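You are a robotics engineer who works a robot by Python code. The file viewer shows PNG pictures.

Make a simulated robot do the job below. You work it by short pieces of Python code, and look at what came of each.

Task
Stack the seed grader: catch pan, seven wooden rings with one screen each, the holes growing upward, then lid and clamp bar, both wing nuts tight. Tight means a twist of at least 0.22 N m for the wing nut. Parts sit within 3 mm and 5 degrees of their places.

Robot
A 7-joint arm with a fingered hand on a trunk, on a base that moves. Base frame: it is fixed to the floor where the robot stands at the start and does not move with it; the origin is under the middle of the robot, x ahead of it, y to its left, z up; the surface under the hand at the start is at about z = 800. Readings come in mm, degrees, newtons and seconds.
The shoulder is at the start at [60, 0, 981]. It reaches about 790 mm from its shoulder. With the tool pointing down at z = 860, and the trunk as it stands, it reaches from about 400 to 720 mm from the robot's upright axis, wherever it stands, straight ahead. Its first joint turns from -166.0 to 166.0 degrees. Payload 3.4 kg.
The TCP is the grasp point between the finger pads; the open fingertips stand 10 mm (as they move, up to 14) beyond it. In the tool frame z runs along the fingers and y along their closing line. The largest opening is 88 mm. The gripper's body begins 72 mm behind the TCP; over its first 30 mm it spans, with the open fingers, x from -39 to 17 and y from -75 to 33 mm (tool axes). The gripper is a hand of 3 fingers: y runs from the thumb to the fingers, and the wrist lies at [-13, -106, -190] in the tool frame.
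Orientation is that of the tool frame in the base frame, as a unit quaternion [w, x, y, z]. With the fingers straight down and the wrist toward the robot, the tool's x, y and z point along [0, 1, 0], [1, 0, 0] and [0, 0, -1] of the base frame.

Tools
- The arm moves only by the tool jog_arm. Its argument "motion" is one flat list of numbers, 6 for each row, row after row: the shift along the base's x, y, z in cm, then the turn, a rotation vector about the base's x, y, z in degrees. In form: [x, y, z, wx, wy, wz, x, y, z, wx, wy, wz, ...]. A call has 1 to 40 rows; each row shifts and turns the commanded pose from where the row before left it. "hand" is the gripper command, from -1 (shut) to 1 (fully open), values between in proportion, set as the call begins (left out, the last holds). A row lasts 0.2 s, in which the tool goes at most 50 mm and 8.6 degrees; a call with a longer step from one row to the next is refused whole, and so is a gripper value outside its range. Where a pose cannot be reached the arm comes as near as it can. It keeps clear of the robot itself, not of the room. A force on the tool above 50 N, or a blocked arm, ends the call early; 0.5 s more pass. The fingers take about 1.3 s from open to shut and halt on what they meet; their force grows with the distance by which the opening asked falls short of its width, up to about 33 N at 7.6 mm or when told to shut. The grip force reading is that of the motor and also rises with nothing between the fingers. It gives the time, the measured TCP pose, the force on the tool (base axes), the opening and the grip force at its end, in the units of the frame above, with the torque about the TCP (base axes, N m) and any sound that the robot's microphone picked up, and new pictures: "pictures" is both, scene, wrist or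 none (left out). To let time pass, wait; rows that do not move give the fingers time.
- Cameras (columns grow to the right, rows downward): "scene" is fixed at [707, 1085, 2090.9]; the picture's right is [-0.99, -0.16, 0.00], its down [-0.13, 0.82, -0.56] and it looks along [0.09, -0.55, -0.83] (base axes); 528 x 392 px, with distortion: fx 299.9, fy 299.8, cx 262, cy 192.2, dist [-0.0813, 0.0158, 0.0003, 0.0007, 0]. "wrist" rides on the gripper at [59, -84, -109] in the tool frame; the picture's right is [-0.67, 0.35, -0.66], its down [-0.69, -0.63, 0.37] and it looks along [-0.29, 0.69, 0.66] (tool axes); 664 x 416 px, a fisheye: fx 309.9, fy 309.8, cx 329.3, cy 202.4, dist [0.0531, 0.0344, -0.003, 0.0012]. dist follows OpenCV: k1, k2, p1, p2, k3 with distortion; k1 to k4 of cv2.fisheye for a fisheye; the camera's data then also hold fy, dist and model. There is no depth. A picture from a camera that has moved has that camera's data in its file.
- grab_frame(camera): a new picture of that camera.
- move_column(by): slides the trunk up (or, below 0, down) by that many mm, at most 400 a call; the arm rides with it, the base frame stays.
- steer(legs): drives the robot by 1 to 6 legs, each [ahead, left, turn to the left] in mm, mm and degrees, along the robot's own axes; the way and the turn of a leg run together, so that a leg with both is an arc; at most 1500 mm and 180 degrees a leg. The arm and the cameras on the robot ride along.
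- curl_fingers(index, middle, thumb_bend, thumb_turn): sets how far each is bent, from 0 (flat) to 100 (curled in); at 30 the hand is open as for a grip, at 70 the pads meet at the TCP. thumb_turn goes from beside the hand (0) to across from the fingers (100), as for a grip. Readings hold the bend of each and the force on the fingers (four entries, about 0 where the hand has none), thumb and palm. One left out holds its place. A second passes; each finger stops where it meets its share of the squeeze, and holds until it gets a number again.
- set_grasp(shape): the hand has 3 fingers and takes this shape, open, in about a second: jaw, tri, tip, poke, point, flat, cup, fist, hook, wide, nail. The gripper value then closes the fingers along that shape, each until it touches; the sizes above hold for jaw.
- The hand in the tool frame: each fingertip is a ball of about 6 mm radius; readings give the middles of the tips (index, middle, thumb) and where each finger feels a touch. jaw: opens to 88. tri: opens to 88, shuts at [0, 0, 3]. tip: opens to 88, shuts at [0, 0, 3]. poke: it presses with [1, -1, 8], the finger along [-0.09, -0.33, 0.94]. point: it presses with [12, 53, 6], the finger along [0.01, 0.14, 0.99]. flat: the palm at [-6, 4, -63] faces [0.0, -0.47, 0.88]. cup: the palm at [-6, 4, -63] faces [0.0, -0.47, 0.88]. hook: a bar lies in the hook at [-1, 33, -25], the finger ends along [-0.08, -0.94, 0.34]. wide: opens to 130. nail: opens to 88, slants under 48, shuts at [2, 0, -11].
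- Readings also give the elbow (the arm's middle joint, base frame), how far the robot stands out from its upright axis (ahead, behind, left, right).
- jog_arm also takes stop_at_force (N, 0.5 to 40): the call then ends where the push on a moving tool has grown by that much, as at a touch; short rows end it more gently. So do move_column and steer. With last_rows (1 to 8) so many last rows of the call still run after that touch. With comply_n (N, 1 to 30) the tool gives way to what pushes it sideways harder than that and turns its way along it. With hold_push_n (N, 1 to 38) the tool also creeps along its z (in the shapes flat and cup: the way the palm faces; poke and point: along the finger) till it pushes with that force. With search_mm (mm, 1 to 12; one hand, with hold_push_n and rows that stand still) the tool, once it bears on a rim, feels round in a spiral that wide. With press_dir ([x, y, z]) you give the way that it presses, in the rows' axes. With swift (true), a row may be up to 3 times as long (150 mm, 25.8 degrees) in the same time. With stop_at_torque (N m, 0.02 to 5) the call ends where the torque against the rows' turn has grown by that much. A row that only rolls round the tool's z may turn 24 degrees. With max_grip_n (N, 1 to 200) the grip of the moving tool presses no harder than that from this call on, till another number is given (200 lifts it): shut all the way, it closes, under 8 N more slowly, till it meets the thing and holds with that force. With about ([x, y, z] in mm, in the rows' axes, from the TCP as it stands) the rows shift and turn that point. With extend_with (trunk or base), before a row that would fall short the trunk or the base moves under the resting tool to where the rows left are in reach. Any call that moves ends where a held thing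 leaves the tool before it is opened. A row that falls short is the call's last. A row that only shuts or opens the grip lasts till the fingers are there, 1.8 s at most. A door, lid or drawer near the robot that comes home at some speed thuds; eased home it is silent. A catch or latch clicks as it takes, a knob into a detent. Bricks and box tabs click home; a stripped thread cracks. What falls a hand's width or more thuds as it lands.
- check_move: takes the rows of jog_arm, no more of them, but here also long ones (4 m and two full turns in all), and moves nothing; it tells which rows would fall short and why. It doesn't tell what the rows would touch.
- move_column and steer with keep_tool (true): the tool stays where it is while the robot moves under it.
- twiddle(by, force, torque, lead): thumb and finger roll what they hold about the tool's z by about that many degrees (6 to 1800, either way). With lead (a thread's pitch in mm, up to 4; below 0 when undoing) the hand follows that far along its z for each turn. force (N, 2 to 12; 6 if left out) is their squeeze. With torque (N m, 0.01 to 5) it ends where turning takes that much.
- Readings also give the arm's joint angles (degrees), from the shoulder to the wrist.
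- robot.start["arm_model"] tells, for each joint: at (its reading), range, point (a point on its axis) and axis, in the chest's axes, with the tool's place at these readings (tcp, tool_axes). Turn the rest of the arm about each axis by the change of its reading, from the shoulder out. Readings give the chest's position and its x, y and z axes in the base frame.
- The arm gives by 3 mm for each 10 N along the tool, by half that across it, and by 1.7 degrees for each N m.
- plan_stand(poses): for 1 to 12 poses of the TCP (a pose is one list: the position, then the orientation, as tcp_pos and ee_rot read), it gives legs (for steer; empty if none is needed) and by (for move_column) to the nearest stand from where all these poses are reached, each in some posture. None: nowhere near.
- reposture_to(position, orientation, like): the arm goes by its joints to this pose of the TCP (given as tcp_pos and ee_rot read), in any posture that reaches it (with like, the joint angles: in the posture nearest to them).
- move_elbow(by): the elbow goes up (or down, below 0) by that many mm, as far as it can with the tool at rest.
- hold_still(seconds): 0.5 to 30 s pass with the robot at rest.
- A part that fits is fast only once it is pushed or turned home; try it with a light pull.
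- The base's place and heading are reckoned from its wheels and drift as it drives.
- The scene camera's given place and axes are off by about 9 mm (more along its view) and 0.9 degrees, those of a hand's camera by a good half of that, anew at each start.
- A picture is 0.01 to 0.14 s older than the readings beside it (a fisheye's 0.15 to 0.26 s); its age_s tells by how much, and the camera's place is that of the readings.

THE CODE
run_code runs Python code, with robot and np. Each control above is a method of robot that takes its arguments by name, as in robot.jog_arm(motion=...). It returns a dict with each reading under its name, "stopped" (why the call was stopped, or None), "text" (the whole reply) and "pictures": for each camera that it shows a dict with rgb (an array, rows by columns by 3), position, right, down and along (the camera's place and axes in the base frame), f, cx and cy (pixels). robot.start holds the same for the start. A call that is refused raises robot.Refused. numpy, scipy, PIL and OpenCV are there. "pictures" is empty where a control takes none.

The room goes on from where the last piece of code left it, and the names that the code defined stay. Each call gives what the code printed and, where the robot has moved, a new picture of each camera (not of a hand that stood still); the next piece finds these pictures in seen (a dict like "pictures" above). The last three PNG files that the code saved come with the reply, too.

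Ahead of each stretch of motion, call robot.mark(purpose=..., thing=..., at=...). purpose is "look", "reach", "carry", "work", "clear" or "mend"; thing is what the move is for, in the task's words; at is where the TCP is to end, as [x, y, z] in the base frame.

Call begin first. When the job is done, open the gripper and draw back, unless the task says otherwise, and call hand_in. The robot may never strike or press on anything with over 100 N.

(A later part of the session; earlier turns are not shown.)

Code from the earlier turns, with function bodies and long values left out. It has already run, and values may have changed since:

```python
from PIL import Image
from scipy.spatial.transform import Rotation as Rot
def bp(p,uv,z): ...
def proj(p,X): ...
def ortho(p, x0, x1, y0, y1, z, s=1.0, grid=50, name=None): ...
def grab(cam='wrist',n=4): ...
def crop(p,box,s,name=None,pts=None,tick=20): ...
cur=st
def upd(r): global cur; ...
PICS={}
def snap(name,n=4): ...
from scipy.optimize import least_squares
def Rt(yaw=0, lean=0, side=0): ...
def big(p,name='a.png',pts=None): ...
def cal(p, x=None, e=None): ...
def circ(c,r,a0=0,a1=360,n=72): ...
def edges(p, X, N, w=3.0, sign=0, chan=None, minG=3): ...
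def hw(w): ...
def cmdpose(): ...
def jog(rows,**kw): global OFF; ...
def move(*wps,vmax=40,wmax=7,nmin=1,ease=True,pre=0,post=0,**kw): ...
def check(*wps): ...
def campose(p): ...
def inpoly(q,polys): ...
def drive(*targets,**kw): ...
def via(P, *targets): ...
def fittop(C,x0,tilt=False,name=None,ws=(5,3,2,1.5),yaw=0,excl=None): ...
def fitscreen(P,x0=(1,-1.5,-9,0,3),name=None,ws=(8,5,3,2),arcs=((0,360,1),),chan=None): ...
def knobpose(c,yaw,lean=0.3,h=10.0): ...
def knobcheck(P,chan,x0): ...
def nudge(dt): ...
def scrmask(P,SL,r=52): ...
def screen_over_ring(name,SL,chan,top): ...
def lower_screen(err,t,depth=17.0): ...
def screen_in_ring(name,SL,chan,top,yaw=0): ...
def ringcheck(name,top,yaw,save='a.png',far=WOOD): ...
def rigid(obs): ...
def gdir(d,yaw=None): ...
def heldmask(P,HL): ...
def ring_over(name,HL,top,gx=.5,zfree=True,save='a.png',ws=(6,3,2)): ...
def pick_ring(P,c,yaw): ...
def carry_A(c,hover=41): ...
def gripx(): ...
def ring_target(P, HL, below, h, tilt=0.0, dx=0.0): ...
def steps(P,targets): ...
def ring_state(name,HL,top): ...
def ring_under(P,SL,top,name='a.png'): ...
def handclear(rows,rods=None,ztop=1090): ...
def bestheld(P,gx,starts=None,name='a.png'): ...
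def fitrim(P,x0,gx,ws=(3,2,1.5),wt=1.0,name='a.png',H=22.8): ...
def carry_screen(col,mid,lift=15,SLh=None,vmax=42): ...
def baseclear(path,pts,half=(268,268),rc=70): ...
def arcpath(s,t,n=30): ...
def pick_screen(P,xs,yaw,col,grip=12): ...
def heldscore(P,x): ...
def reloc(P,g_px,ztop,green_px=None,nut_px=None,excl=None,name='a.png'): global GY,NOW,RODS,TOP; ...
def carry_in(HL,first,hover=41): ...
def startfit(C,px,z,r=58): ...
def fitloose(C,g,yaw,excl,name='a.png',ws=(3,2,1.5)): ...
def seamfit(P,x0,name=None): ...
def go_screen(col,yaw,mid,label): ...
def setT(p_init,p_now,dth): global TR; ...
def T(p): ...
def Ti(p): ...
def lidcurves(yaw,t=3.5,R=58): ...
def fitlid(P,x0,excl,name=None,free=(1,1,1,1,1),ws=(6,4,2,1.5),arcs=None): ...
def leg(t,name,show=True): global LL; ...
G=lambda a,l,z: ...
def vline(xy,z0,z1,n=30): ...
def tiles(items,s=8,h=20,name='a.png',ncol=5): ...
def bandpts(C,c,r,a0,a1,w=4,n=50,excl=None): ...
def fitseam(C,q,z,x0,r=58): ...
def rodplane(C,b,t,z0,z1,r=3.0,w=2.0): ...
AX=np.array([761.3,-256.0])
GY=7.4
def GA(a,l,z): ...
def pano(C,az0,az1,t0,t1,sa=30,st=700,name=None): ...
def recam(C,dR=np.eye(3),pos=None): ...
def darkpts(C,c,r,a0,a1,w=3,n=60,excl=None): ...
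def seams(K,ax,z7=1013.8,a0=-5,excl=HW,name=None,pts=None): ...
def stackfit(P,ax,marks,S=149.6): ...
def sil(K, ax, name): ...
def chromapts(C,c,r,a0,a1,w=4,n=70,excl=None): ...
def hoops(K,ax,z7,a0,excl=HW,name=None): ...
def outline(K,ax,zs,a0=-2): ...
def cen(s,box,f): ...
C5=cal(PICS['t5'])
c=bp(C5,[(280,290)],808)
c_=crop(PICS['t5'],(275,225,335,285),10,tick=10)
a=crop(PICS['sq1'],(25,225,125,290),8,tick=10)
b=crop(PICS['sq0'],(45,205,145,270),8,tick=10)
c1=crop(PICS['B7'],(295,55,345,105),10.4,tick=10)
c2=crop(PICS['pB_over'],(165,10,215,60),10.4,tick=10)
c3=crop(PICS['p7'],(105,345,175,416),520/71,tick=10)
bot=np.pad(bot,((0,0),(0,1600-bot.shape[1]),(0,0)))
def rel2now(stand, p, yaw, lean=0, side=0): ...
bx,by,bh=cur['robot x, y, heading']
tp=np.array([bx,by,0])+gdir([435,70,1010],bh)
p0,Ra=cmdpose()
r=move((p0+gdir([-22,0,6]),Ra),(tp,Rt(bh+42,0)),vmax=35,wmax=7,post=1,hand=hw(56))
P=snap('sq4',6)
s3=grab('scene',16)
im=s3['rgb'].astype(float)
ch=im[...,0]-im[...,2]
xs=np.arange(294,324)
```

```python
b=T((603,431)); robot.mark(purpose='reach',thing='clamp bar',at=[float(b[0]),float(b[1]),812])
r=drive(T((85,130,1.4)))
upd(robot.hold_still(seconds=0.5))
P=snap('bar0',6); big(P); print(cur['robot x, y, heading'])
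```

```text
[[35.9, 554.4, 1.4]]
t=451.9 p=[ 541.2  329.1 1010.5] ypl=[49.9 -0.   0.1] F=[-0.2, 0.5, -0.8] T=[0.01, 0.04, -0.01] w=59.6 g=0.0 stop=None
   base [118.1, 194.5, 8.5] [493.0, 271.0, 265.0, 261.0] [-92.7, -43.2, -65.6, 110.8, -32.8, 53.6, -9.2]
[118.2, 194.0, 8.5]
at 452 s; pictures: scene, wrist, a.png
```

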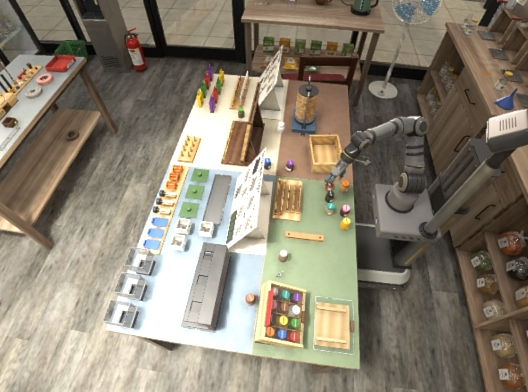

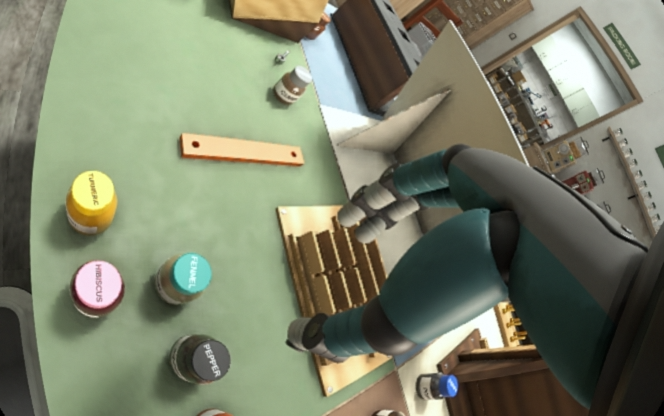

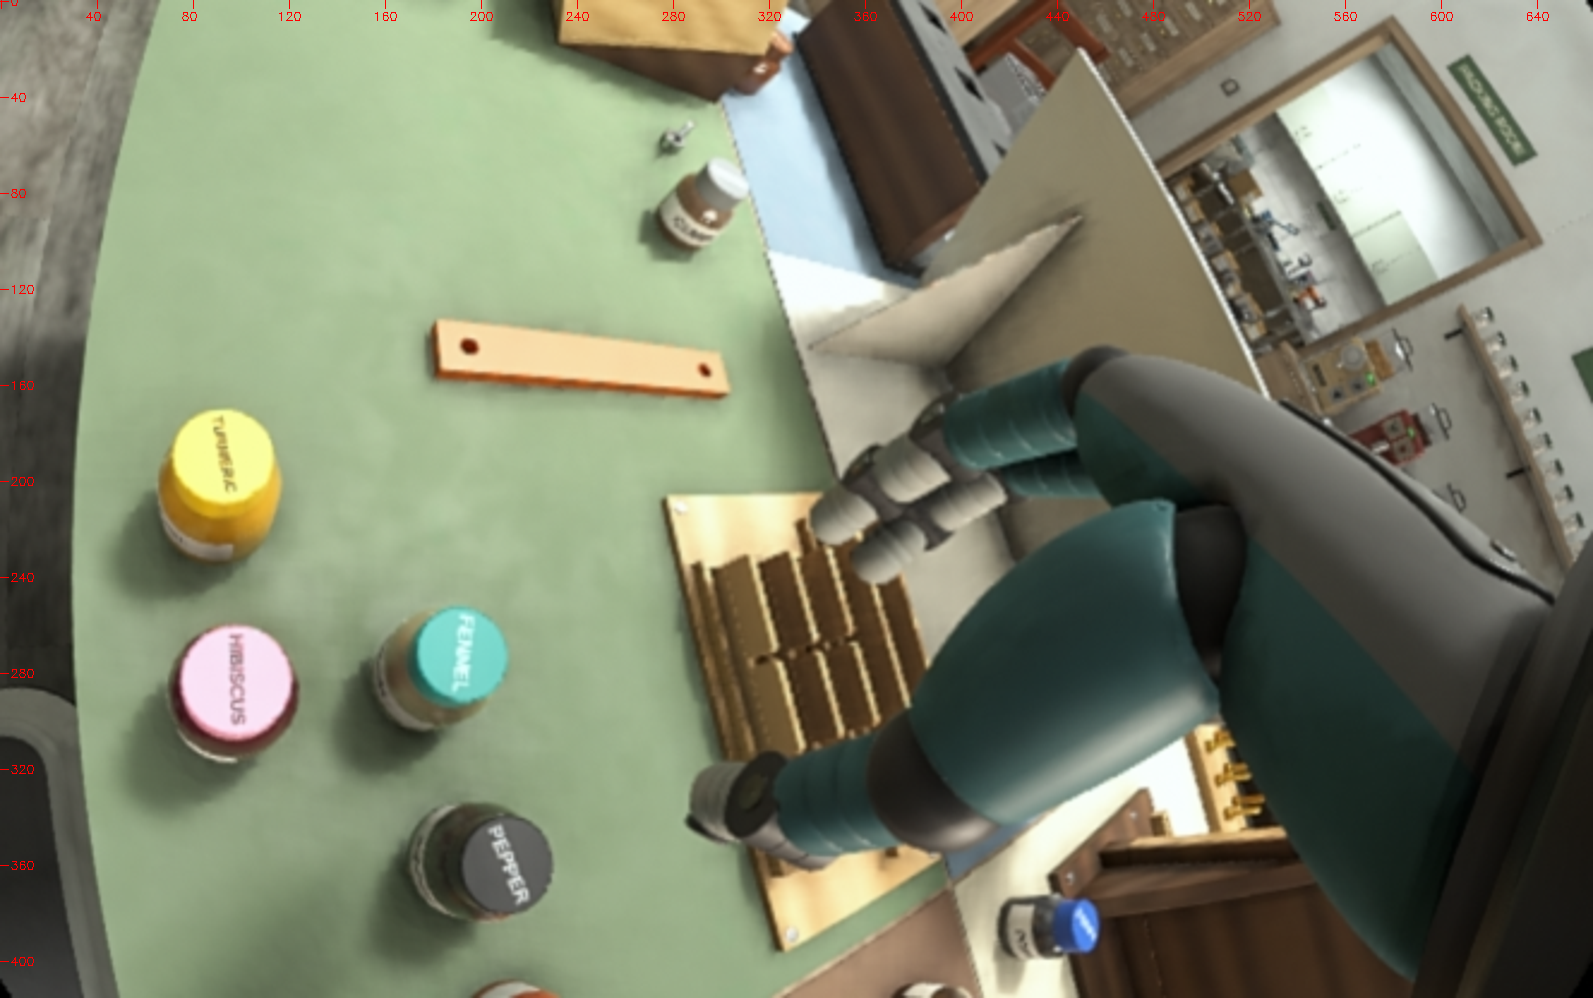

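```python
C=cal(P); print(C['position'])
def blob(P,u,r=8,f=lambda x:-x[...,1]):
    u0,v0=int(round(u[0])),int(round(u[1])); im=f(P['rgb'][v0-r:v0+r+1,u0-r:u0+r+1].astype(float)); t=(np.median(np.r_[im[0],im[-1],im[:,0],im[:,-1]])+im.max())/2
    yy,xx=np.mgrid[v0-r:v0+r+1,u0-r:u0+r+1]; w=np.clip((im-t)/(im.max()-t)*2+.5,0,1); return np.array([(w*xx).sum(),(w*yy).sum()])/w.sum()
h1=blob(P,(195,144),7); h2=blob(P,(293,154),5); print(h1,h2)
for z in (804,806,808,810):
    H=bp(C,[h1,h2],z); d=H[1]-H[0]; print(z,H.round(1).tolist(),np.linalg.norm(d).round(1),np.degrees(np.arctan2(d[1],d[0])).round(2),H.mean(0).round(1))
print('rack corner',bp(C,[(277,206),(325,395)],806),'rack slat tops at 860',bp(C,[(297,237),(312,232)],850), bp(C,[(297,237),(312,232)],870))
print('fennel',bp(C,[(191,273)],875),'turm',bp(C,[(92,190)],875), 'cumin',bp(C,[(302,75)],875),bp(C,[(286,92)],800))
ortho(C,400,800,280,720,806,s=2.5,grid=50,name='a.png');
```

```text
[ 441.7  307.6 1114.2]
[195.2 144. ] [293.3 154.1]
804 [[545.0, 516.9, 804.0], [694.2, 538.9, 804.0]] 150.8 8.37 [619.6 527.9 804. ]
806 [[544.4, 515.6, 806.0], [692.6, 537.4, 806.0]] 149.8 8.37 [618.5 526.5 806. ]
808 [[543.7, 514.3, 808.0], [691.0, 535.9, 808.0]] 148.9 8.37 [617.3 525.1 808. ]
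810 [[543.0, 512.9, 810.0], [689.3, 534.4, 810.0]] 147.9 8.37 [616.2 523.7 810. ]
rack corner [[654.9 450.6 806. ]
 [688.2 209.3 806. ]] rack slat tops at 860 [[646.7 395.9 850. ]
 [669.6 403.3 850. ]] [[631.2 389.2 870. ]
 [652.3 396.  870. ]]
fennel [518.  351.1 875. ] turm [439.2 409.8 875. ] cumin [669. 627. 875.] [697.4 665.1 800. ]
at 452 s; pictures: a.png
```

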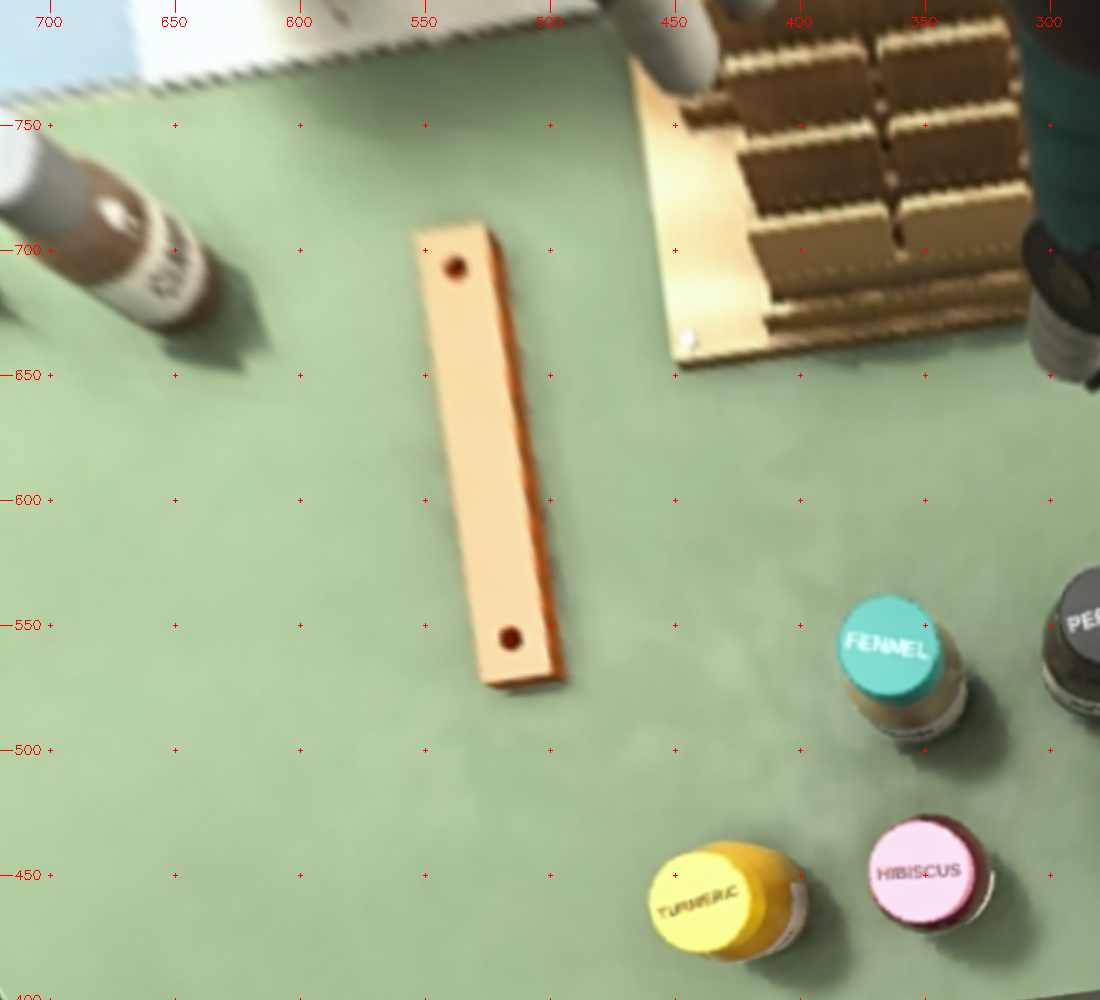

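```python
BC=np.array([618.,526.]); BY=8.4; Rb_=Rt(BY+90,0)
tgt=np.array([*BC,834])+Rb_@[1,0,0]
wps=via(P,(np.array([600,490,925.]),Rt(BY+84,0)),(tgt+[0,-2,25],Rb_),(tgt,Rb_))
check(*wps)
r=move(*wps,vmax=40,wmax=7.5,post=2,hand=hw(44))
print(r['joint angles'],r['elbow'],r['fingertips'])
P=snap('bar1',6); big(P)
```

```text
every row is in reach
fingertips at the last pose, as now bent (base frame): [[606.0, 558.0, 830.0], [621.0, 561.0, 831.0], [621.0, 491.0, 831.0]]
t=455.7 p=[614.7 523.1 834.1] ypl=[98.4 -0.  -0.1] F=[0.5, -0.6, 0.4] T=[0.0, 0.0, 0.0] w=44.3 g=0.0 stop=None
   meas-cmd [-1.7 -3.3  1. ] rot [ 0.  -0.1 -0. ] ff [0.0, 0.0, 0.1, 0.0, 0.0, 0.1] touch None
[-161.2, -74.0, -102.6, 66.5, -41.1, 60.5, -53.9] [432.2, 189.7, 1039.9] [[4.9, 26.9, 4.2], [-9.0, 27.5, 2.9], [0.9, -29.0, 3.5]]
at 456 s; pictures: scene, wrist, a.png
```

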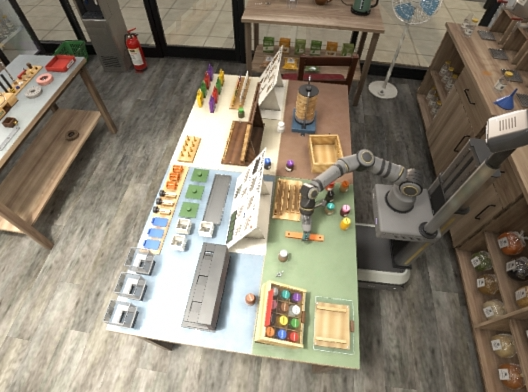

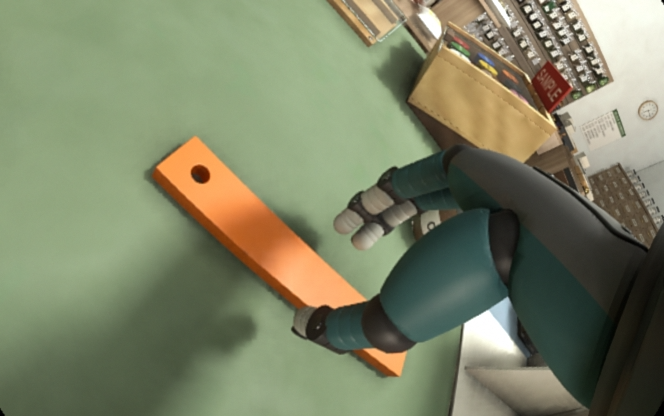

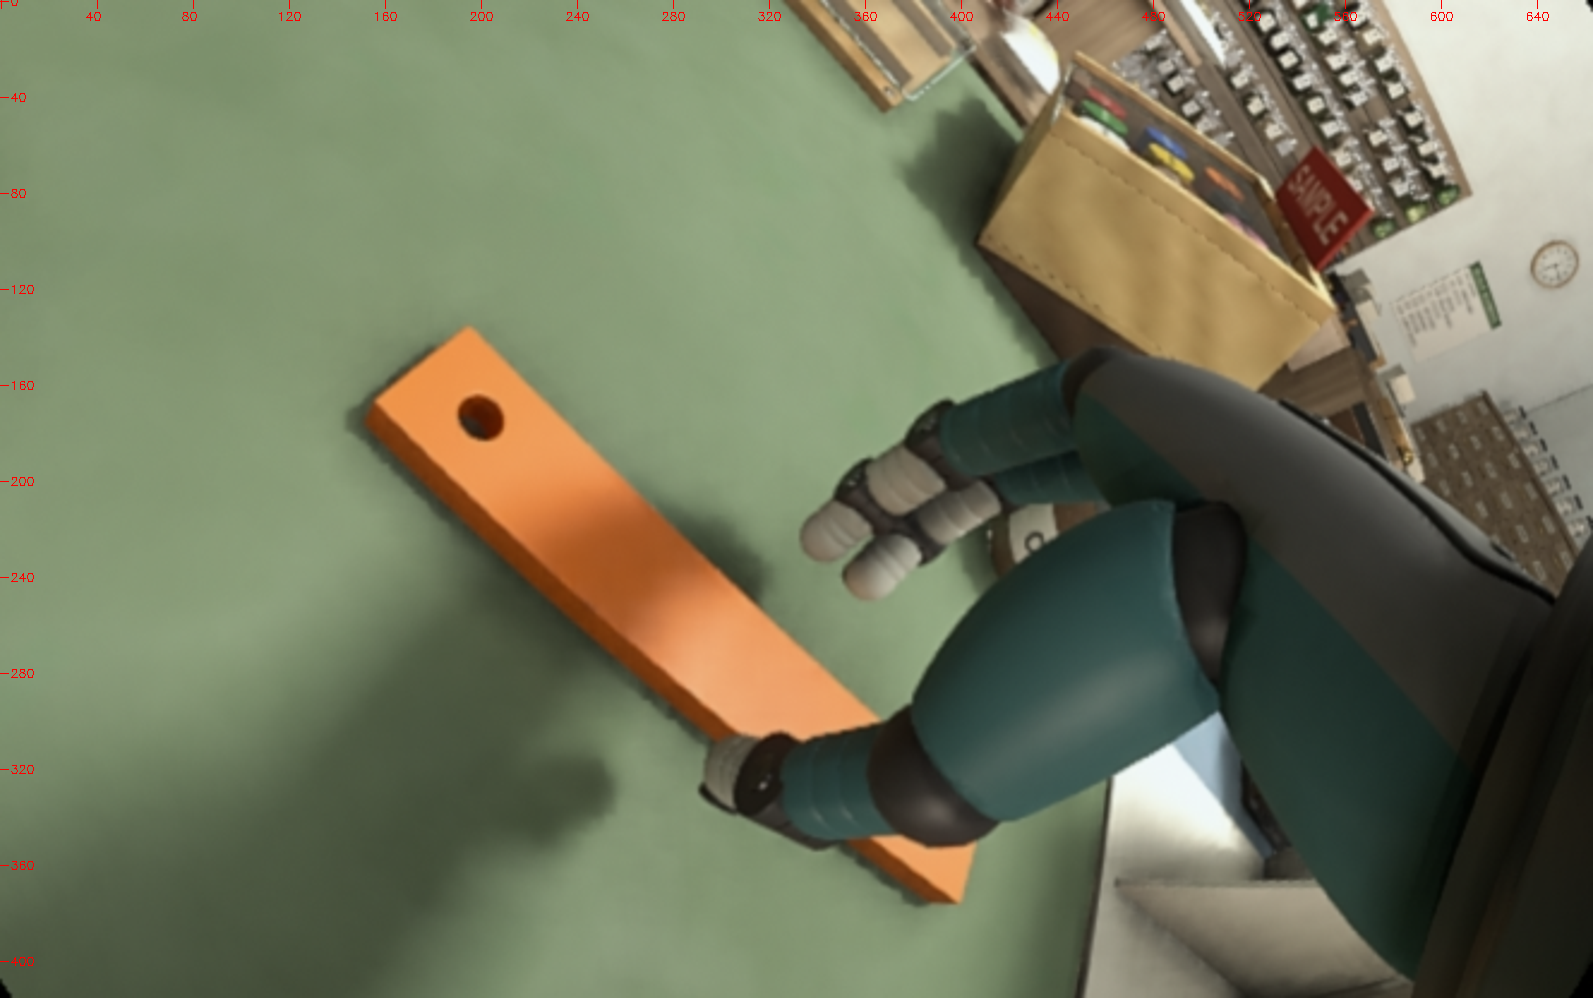

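```python
def tcam(P):
    # the camera in the tool frame
    C=cal(P); p,R=campose(P); q=recam(C,R.T); q['position']=R.T@(C['position']-p); return q
BD=np.array([91.,14.,8.,74.5,4.8])   # half length, half width, thickness, hole offset, hole radius
def barR(x): return Rot.from_rotvec(np.radians(x[3:6])).as_matrix()
def barcurves(D,n=1.0):
    L,Wd,Tk,ho,hr=D; seg=lambda a,b,k:np.linspace(a,b,k); cs=[]
    cs.append((seg([-L+2,Wd,0],[L-2,Wd,0],70),[0,1,0],'far'))
    cs.append((seg([-L+2,-Wd,0],[L-2,-Wd,0],70),[0,-1,0],'near'))
    cs.append((seg([-L+2,-Wd,Tk],[L-2,-Wd,Tk],70),[0,-1,1],'low'))
    cs.append((seg([L,-Wd+2,0],[L,Wd-2,0],16),[1,0,0],'endL'))
    cs.append((seg([-L,-Wd+2,0],[-L,Wd-2,0],16),[-1,0,0],'endR'))
    for s in (1,-1):
        cs.append((circ([s*ho,0,0],hr,0,350,24),circ([0,0,0],1,0,350,24),'hole%d'%s))
    return cs
def fitbar(P,x0,excl,freeD=(0,0,0,0,0),ws=(6,3,2),name=None,prior=(5,5,5,3,3,3),skip=(),box=(130,100,480,400)):
    K=tcam(P); x=np.r_[x0,BD].astype(float); fr=np.r_[np.ones(6),freeD].astype(bool); xs=x.copy()
    for w in ws:
        E=[]
        for i,(X,N,nm) in enumerate(barcurves(x[6:])):
            if nm in skip: continue
            N=np.broadcast_to(np.array(N,float),X.shape); Xw=X@barR(x).T+x[:3]; idx=np.arange(len(X))
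            sg,ch=(-1,(1,-1,0)) if nm in('far','low','endL','endR') else ((-1,(1,1,0)) if nm=='near' else (1,(1,1,0)))
            q,ok=edges(K,Xw,N@barR(x).T,min(w,3) if nm in('near','low') else w,sg,ch); idx=idx[ok]
            if len(q): k=~inpoly(q,excl); E.append((i,q[k],idx[k],nm))
        def f(y):
            z=x.copy(); z[fr]=y; cs=barcurves(z[6:]); o=[]
            for i,q,idx,nm in E:
                u=proj(K,cs[i][0]@barR(z).T+z[:3]); t=np.gradient(u,axis=0); t/=np.linalg.norm(t,axis=1)[:,None]; d=q-u[idx]; o.append(d[:,0]*t[idx,1]-d[:,1]*t[idx,0])
            o.append((z[:6]-xs[:6])/np.array(prior)*.5)
            return np.concatenate(o)
        so=least_squares(f,x[fr],loss='cauchy',f_scale=.5); x[fr]=so.x
    print('bar',x.round(2).tolist(),{e[3]:len(e[1]) for e in E},'mad',np.median(np.abs(so.fun)).round(2))
    if name: crop(P,box,4.5,name,np.vstack([proj(K,c[0][::2]@barR(x).T+x[:3]) for c in barcurves(x[6:])]))
    return x
EXB=[np.array([(288,302),(320,300),(366,296),(385,270),(440,225),(664,150),(664,416),(440,416),(415,350),(392,356),(372,352),(340,358),(288,338)]),np.array([(328,215),(350,188),(400,160),(470,140),(480,220),(400,242),(365,254),(345,248),(328,232)])]
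p,R=campose(P); x0=np.r_[R.T@(np.array([*BC,807])-p),0,0,0]; print(x0)
K=tcam(P); print(bp(K,[(200,174),(195.5,136),(156,167.5),(400,376)],27))
h=bp(K,[(200,174)],27); x0[:2]=h[:2]-[74.5,0]
xb=fitbar(P,x0,EXB,freeD=(1,1,1,0,1),name='a.png',prior=(5,5,1,.5,.5,3))
```

```text
[-2.   2.4 26.   0.   0.   0. ]
[[ 73.5   3.9  27. ]
 [ 89.3  18.1  27. ]
 [ 89.5 -10.4  27. ]
 [-96.6 -10.   27. ]]
bar [-1.16, 2.07, 23.92, 0.07, -0.41, 0.25, 90.78, 14.13, 9.56, 74.5, 4.84] {'far': 50, 'near': 50, 'low': 48, 'endL': 16, 'endR': 10, 'hole1': 24, 'hole-1': 0} mad 0.09
at 456 s; pictures: a.png
```

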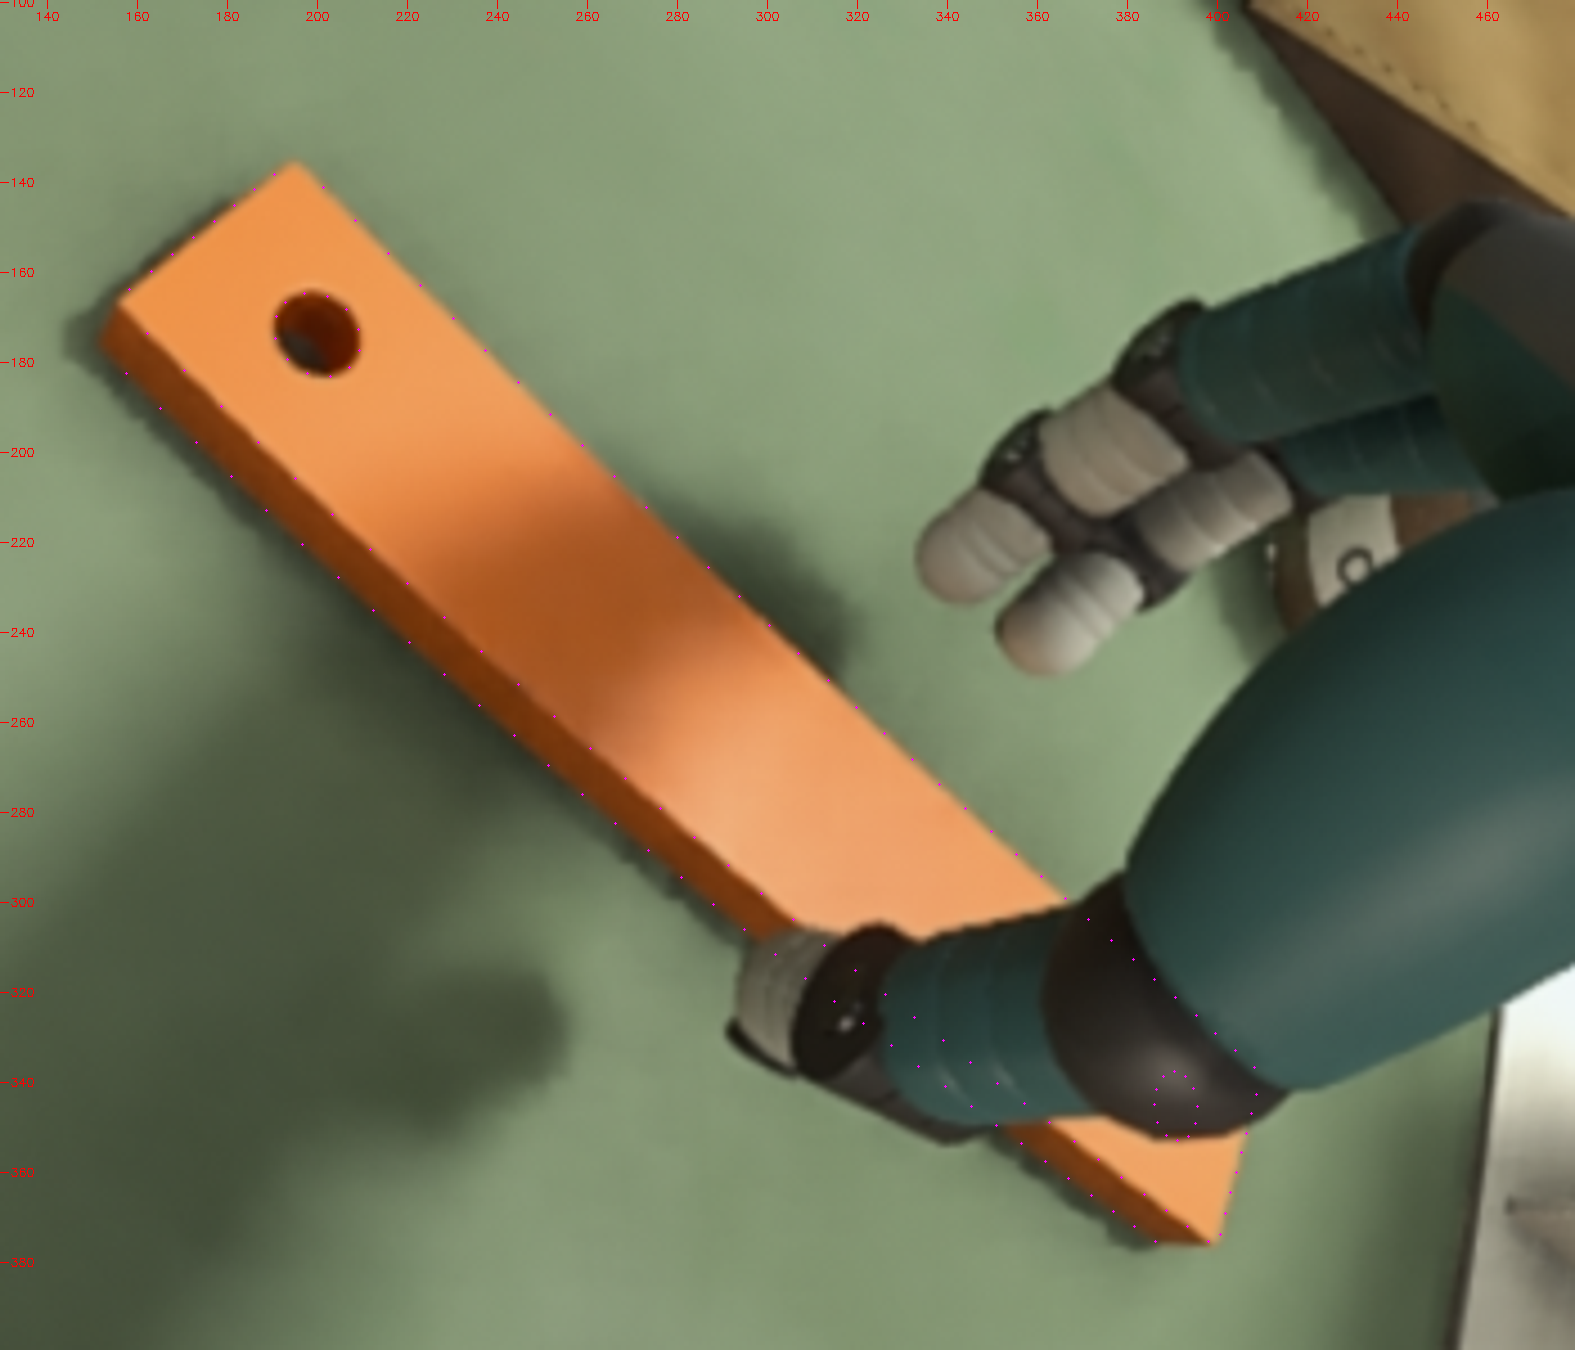

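```python
BD=np.array([90.,14.,9.5,74.,4.8])
xb=fitbar(P,xb[:6],EXB)
p,R=campose(P)
d=R@np.array([xb[0]+1,xb[1]+0.7,0]); print(d)
rows=[[d[0]/10*.6,d[1]/10*.6,-0.9,0,0,0],[d[0]/10*.4,d[1]/10*.4,-0.8,0,0,0],[0,0,-0.25,0,0,0],[0,0,-0.2,0,0,0]]
r=jog(rows+[[0]*6],stop_at_force=3)
P=snap('bar2',4); xb2=fitbar(P,xb[:6]-[xb[0]+1,xb[1]+.7,21.5,0,0,0],EXB,name='a.png'); print(r['fingertips'])
```

```text
bar [-0.7, 1.31, 22.74, 0.12, -0.3, 0.18, 90.0, 14.0, 9.5, 74.0, 4.8] {'far': 50, 'near': 49, 'low': 48, 'endL': 16, 'endR': 10, 'hole1': 24, 'hole-1': 0} mad 0.1
[-0.6  1.9 -0. ]
t=457.3 p=[616.1 527.5 811. ] ypl=[98.4 -0.  -0.1] F=[0.5, 0.5, 0.4] T=[-0.02, -0.02, -0.01] w=44.3 g=0.1 stop=None
   meas-cmd [ 0.3 -0.9 -0.6] rot [ 0.  -0.1 -0. ] ff [0.0, 0.0, 0.1, 0.1, 0.1, 0.0] touch None
bar [-1.17, -3.1, 1.31, -0.07, -0.42, 0.26, 90.0, 14.0, 9.5, 74.0, 4.8] {'far': 45, 'near': 49, 'low': 51, 'endL': 16, 'endR': 0, 'hole1': 24, 'hole-1': 4} mad 0.09
[[4.9, 26.9, 4.2], [-9.0, 27.5, 2.9], [0.9, -29.0, 3.5]]
at 457 s; pictures: scene, wrist, a.png
```

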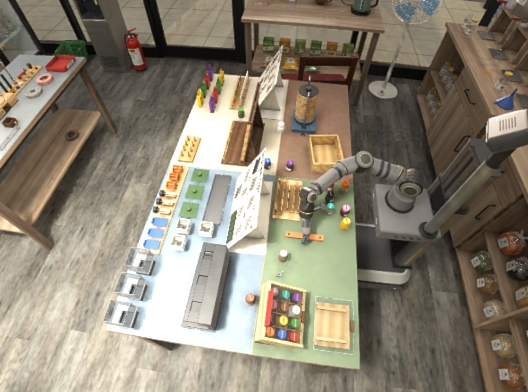

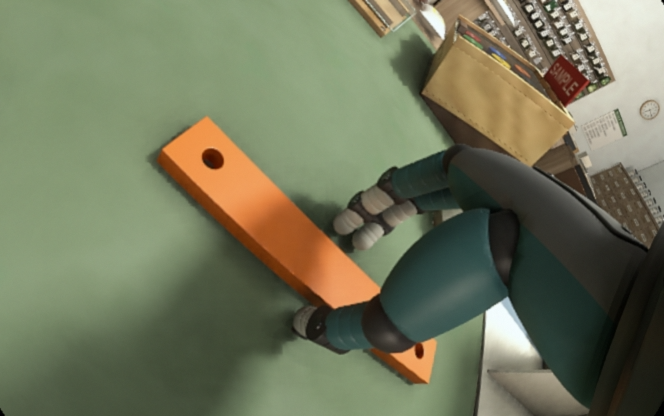

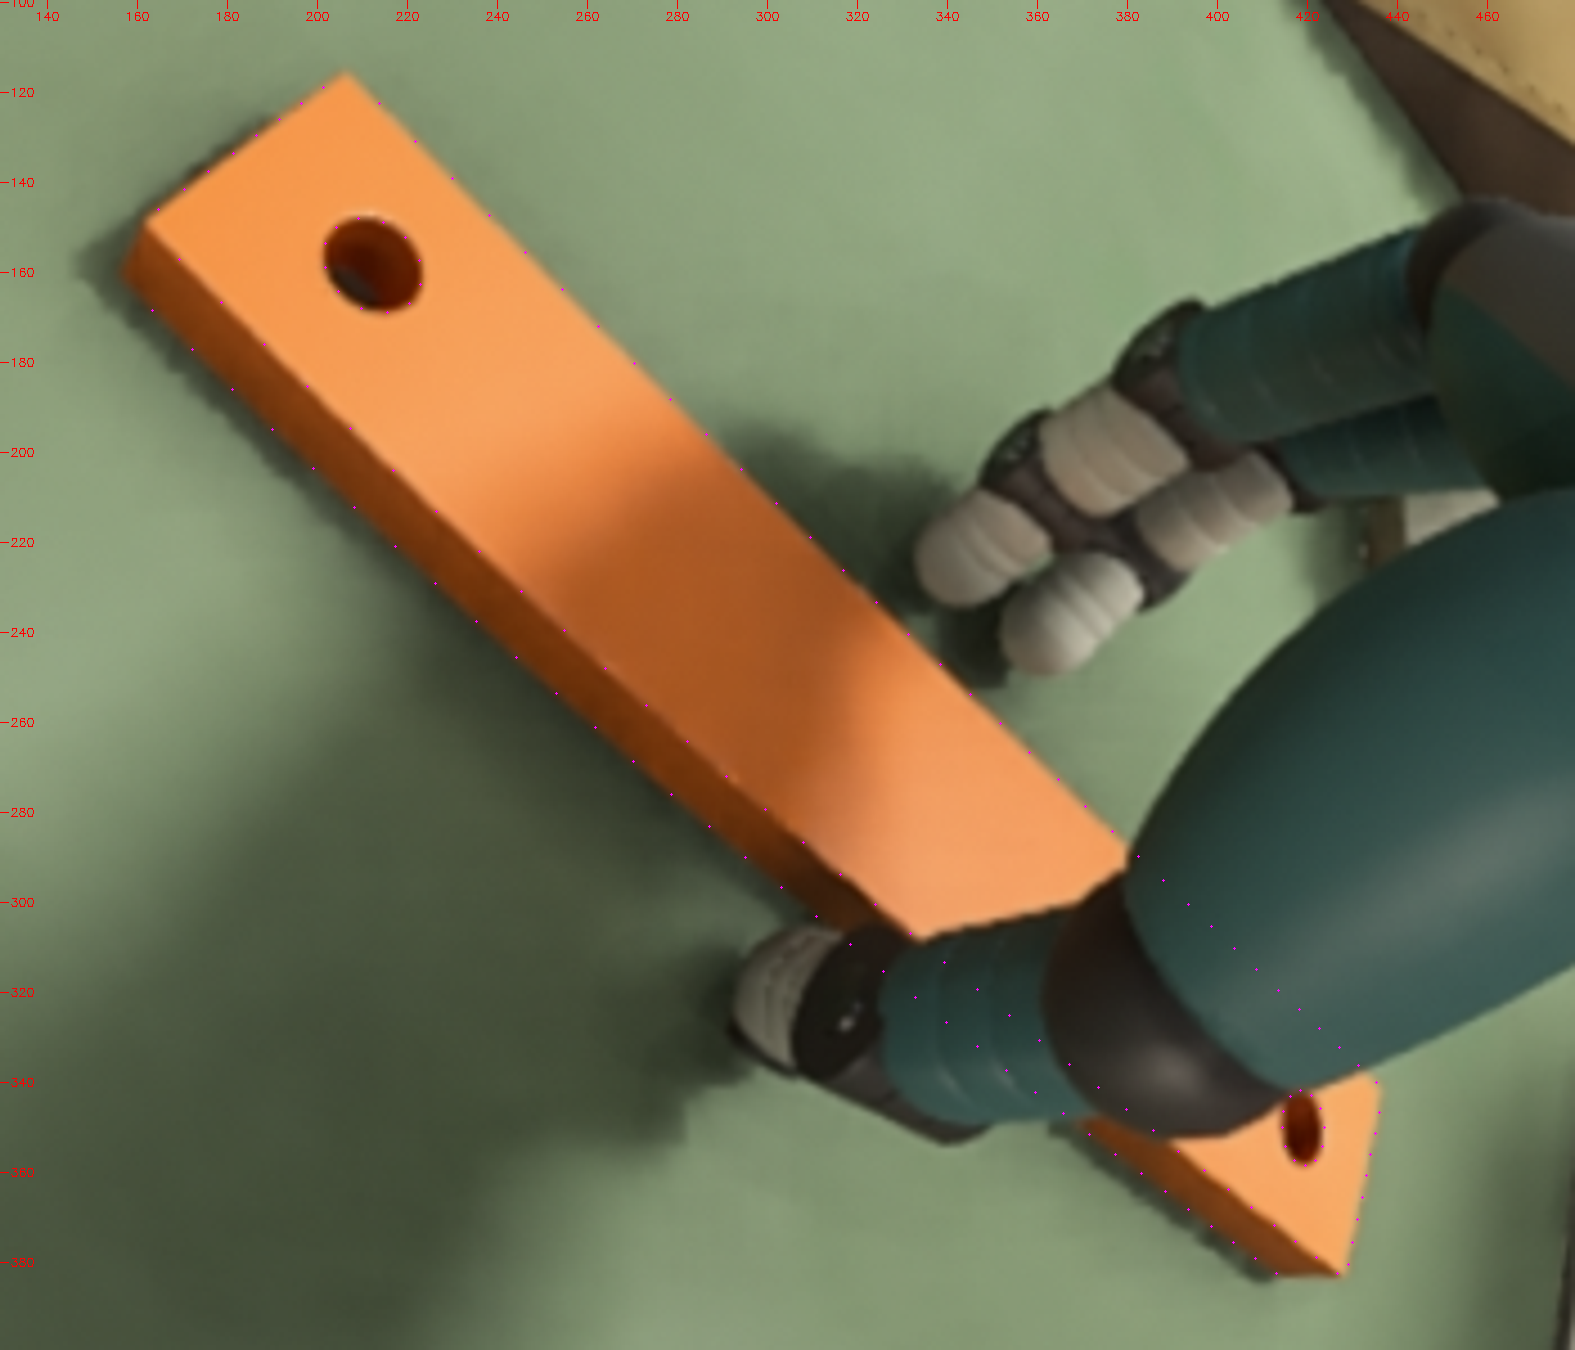

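```python
p,R=cmdpose(); d=R@np.array([0,-1.5,1.0])
r=jog([[*(d/10),0,0,0]]+[[0]*6]*5,hand=-1,max_grip_n=24)
print(r['fingertips'],r.get('mean force'))
P=snap('bar3',4); xb3=fitbar(P,[-1.2,-1,0.3,0,-.4,.2],EXB,name='a.png')
```

```text
t=459.2 p=[616.4 526.6 811.3] ypl=[98.3 -0.  -0.1] F=[-0.2, 0.7, 0.5] T=[-0.02, -0.05, -0.05] w=17.8 g=23.5 stop=None
   meas-cmd [ 0.3 -0.3  0.7] rot [ 0.  -0.1 -0.1] ff [15.5, 9.5, 0.0, 0.0, 25.0, 0.0] touch [[11.8, 9.1, 2.6], [-9.2, 12.4, 2.9], [-1.0, -15.7, 3.1]]
[[12.3, 12.4, 2.9], [-8.2, 15.5, 3.2], [-0.9, -19.7, 2.4]] [0.04, 0.05, 0.23]
bar [10.86, 8.7, 18.93, -22.65, -10.48, 0.99, 90.0, 14.0, 9.5, 74.0, 4.8] {'far': 50, 'near': 21, 'low': 23, 'endL': 16, 'hole1': 5, 'hole-1': 0} mad 0.23
at 459 s; pictures: scene, wrist, a.png
```

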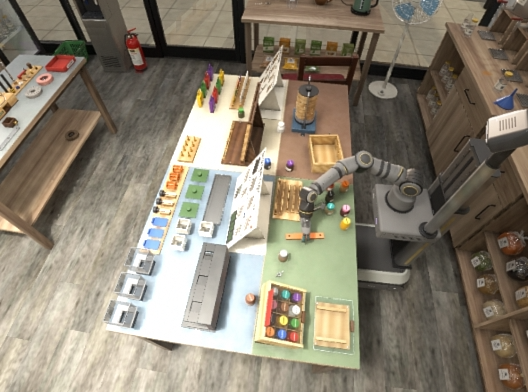

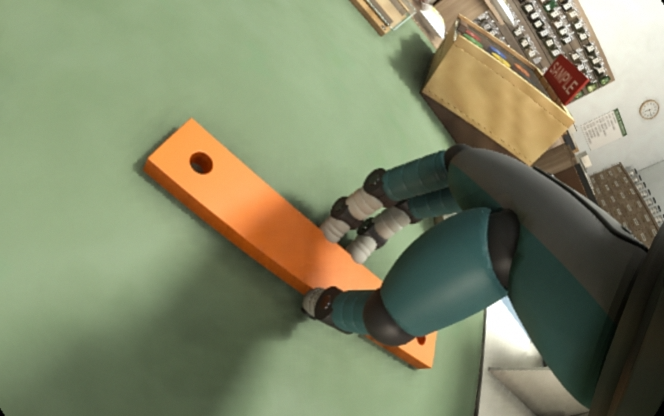

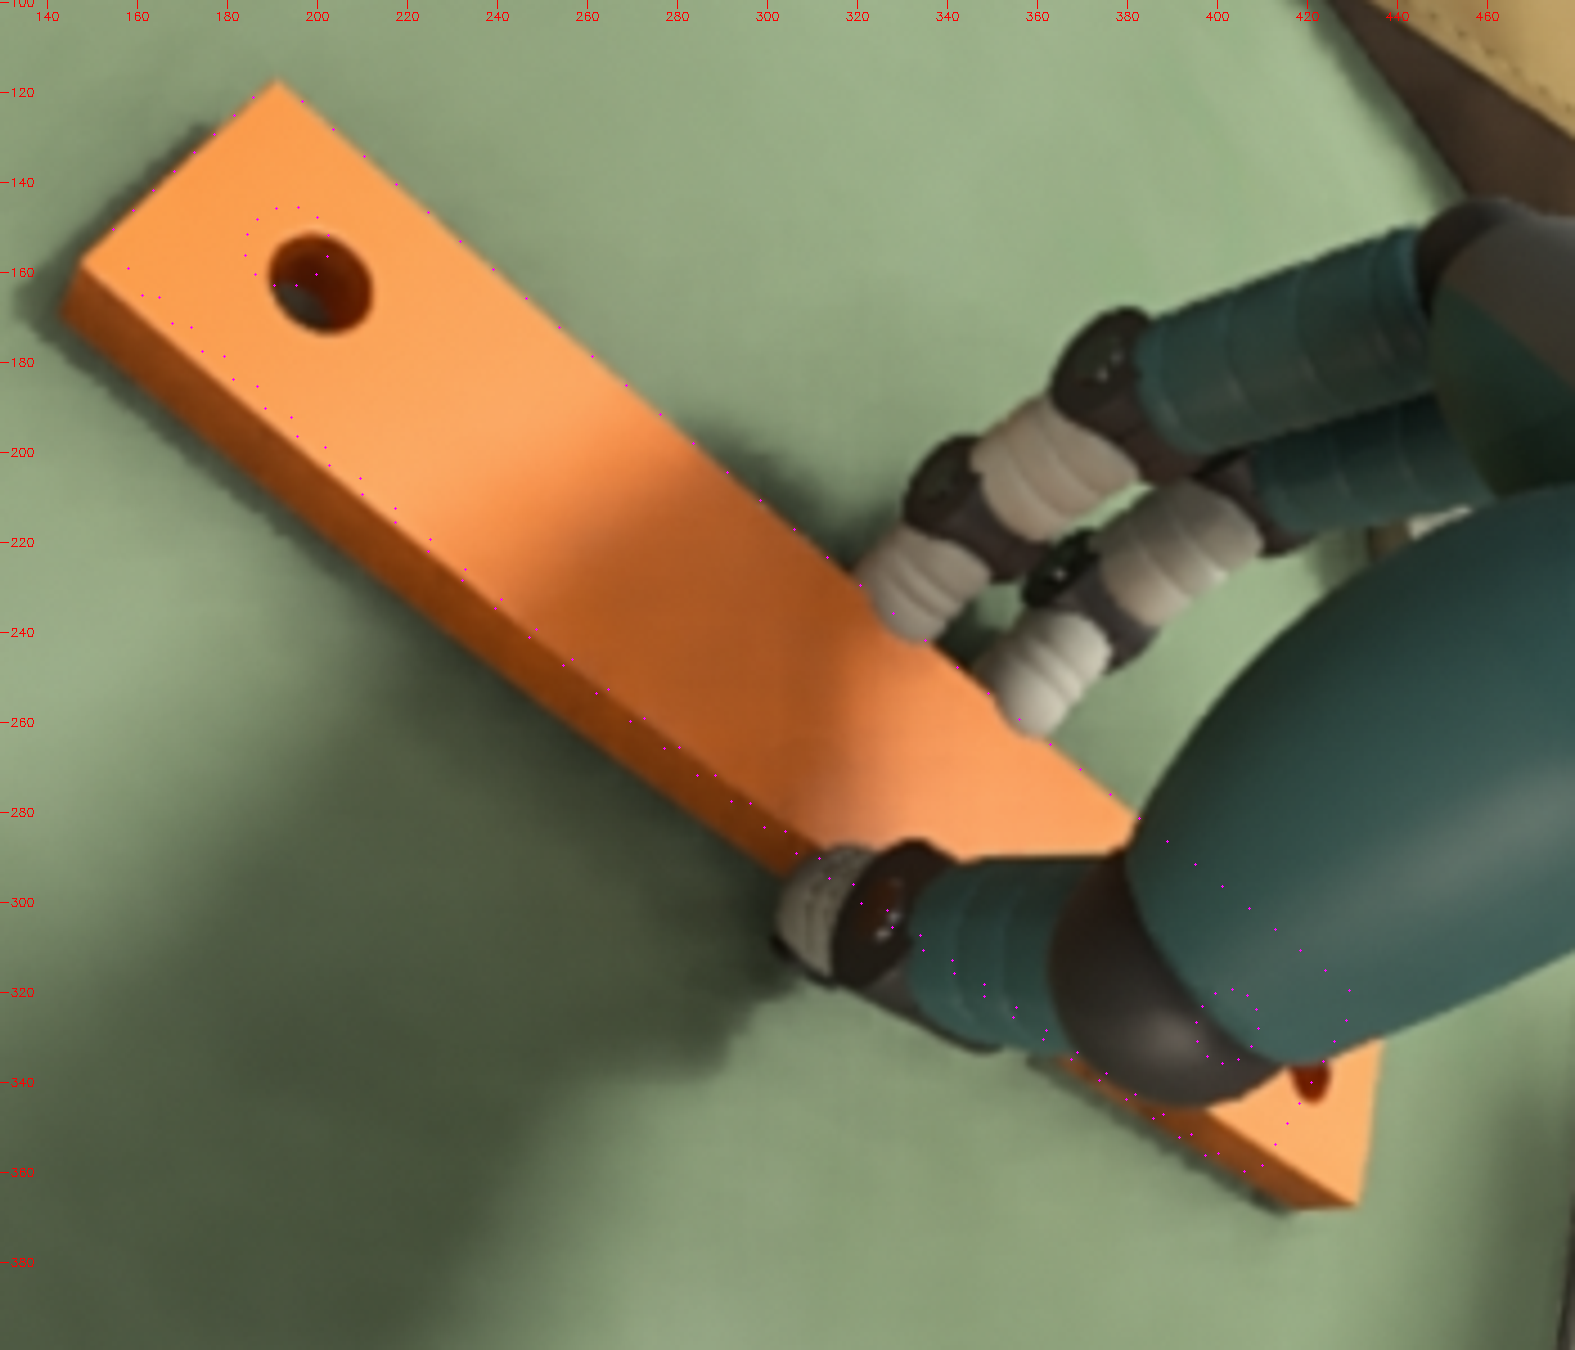

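```python
EXB=[np.array([(298,284),(335,282),(378,285),(385,262),(440,215),(664,150),(664,416),(470,416),(450,328),(418,339),(395,348),(365,337),(345,337),(298,316)]),np.array([(314,222),(335,190),(380,162),(470,140),(480,220),(400,242),(366,267),(346,259),(340,246),(322,243)])]
def barinit(P,hole,cornerR,z=0.5):
    K=tcam(P); h,c=bp(K,[hole,cornerR],z); d=h-c; a=np.arctan2(d[1],d[0])-np.arctan2(14,164); return np.array([h[0]-74*np.cos(a),h[1]-74*np.sin(a),z,0,0,np.degrees(a)])
x0=barinit(P,blob(P,(201,162),15),(431.5,367)); print(x0)
xb3=fitbar(P,x0,EXB,ws=(4,2))
bc=T((670,-372)); robot.mark(purpose='carry',thing='clamp bar',at=[float(AX[0]),float(AX[1]),1068])
r=jog([[0,0,.4,0,0,0],[0,0,.8,0,0,0],[0,0,1.2,0,0,0],[0,0,1.0,0,0,0],[0]*6,[0]*6]); print(r.get('mean force'),r['fingertips'])
P=snap('bar4',4); xb4=fitbar(P,xb3[:6],EXB,name='a.png')
```

```text
[ 0.8 -2.   0.5  0.   0.  -5.6]
bar [0.9, -2.34, 0.44, 0.01, -0.33, -5.11, 90.0, 14.0, 9.5, 74.0, 4.8] {'far': 33, 'near': 44, 'low': 51, 'endL': 16, 'endR': 14, 'hole1': 24, 'hole-1': 10} mad 0.1
t=460.6 p=[615.9 526.1 844. ] ypl=[98.3 -0.  -0.1] F=[0.0, 1.2, -1.6] T=[0.03, 0.02, 0.02] w=18.6 g=24.1 stop=None
   meas-cmd [-0.2 -0.8 -0.6] rot [ 0.  -0.1 -0.1] ff [18.0, 7.3, 0.0, 0.0, 23.1, 0.0] touch [[0.9, 12.7, 3.1], [-7.6, 10.7, 2.1], [2.8, -16.2, 1.9]]
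[0.18, 0.21, -0.81] [[-0.3, 16.0, 2.5], [-9.2, 14.8, 2.3], [4.1, -19.6, 2.2]]
bar [-2.35, -3.07, -0.82, 3.56, 1.52, -7.17, 90.0, 14.0, 9.5, 74.0, 4.8] {'far': 5, 'near': 5, 'endL': 6, 'endR': 2, 'hole1': 6, 'hole-1': 5} mad 0.37
at 461 s; pictures: scene, wrist, a.png
```

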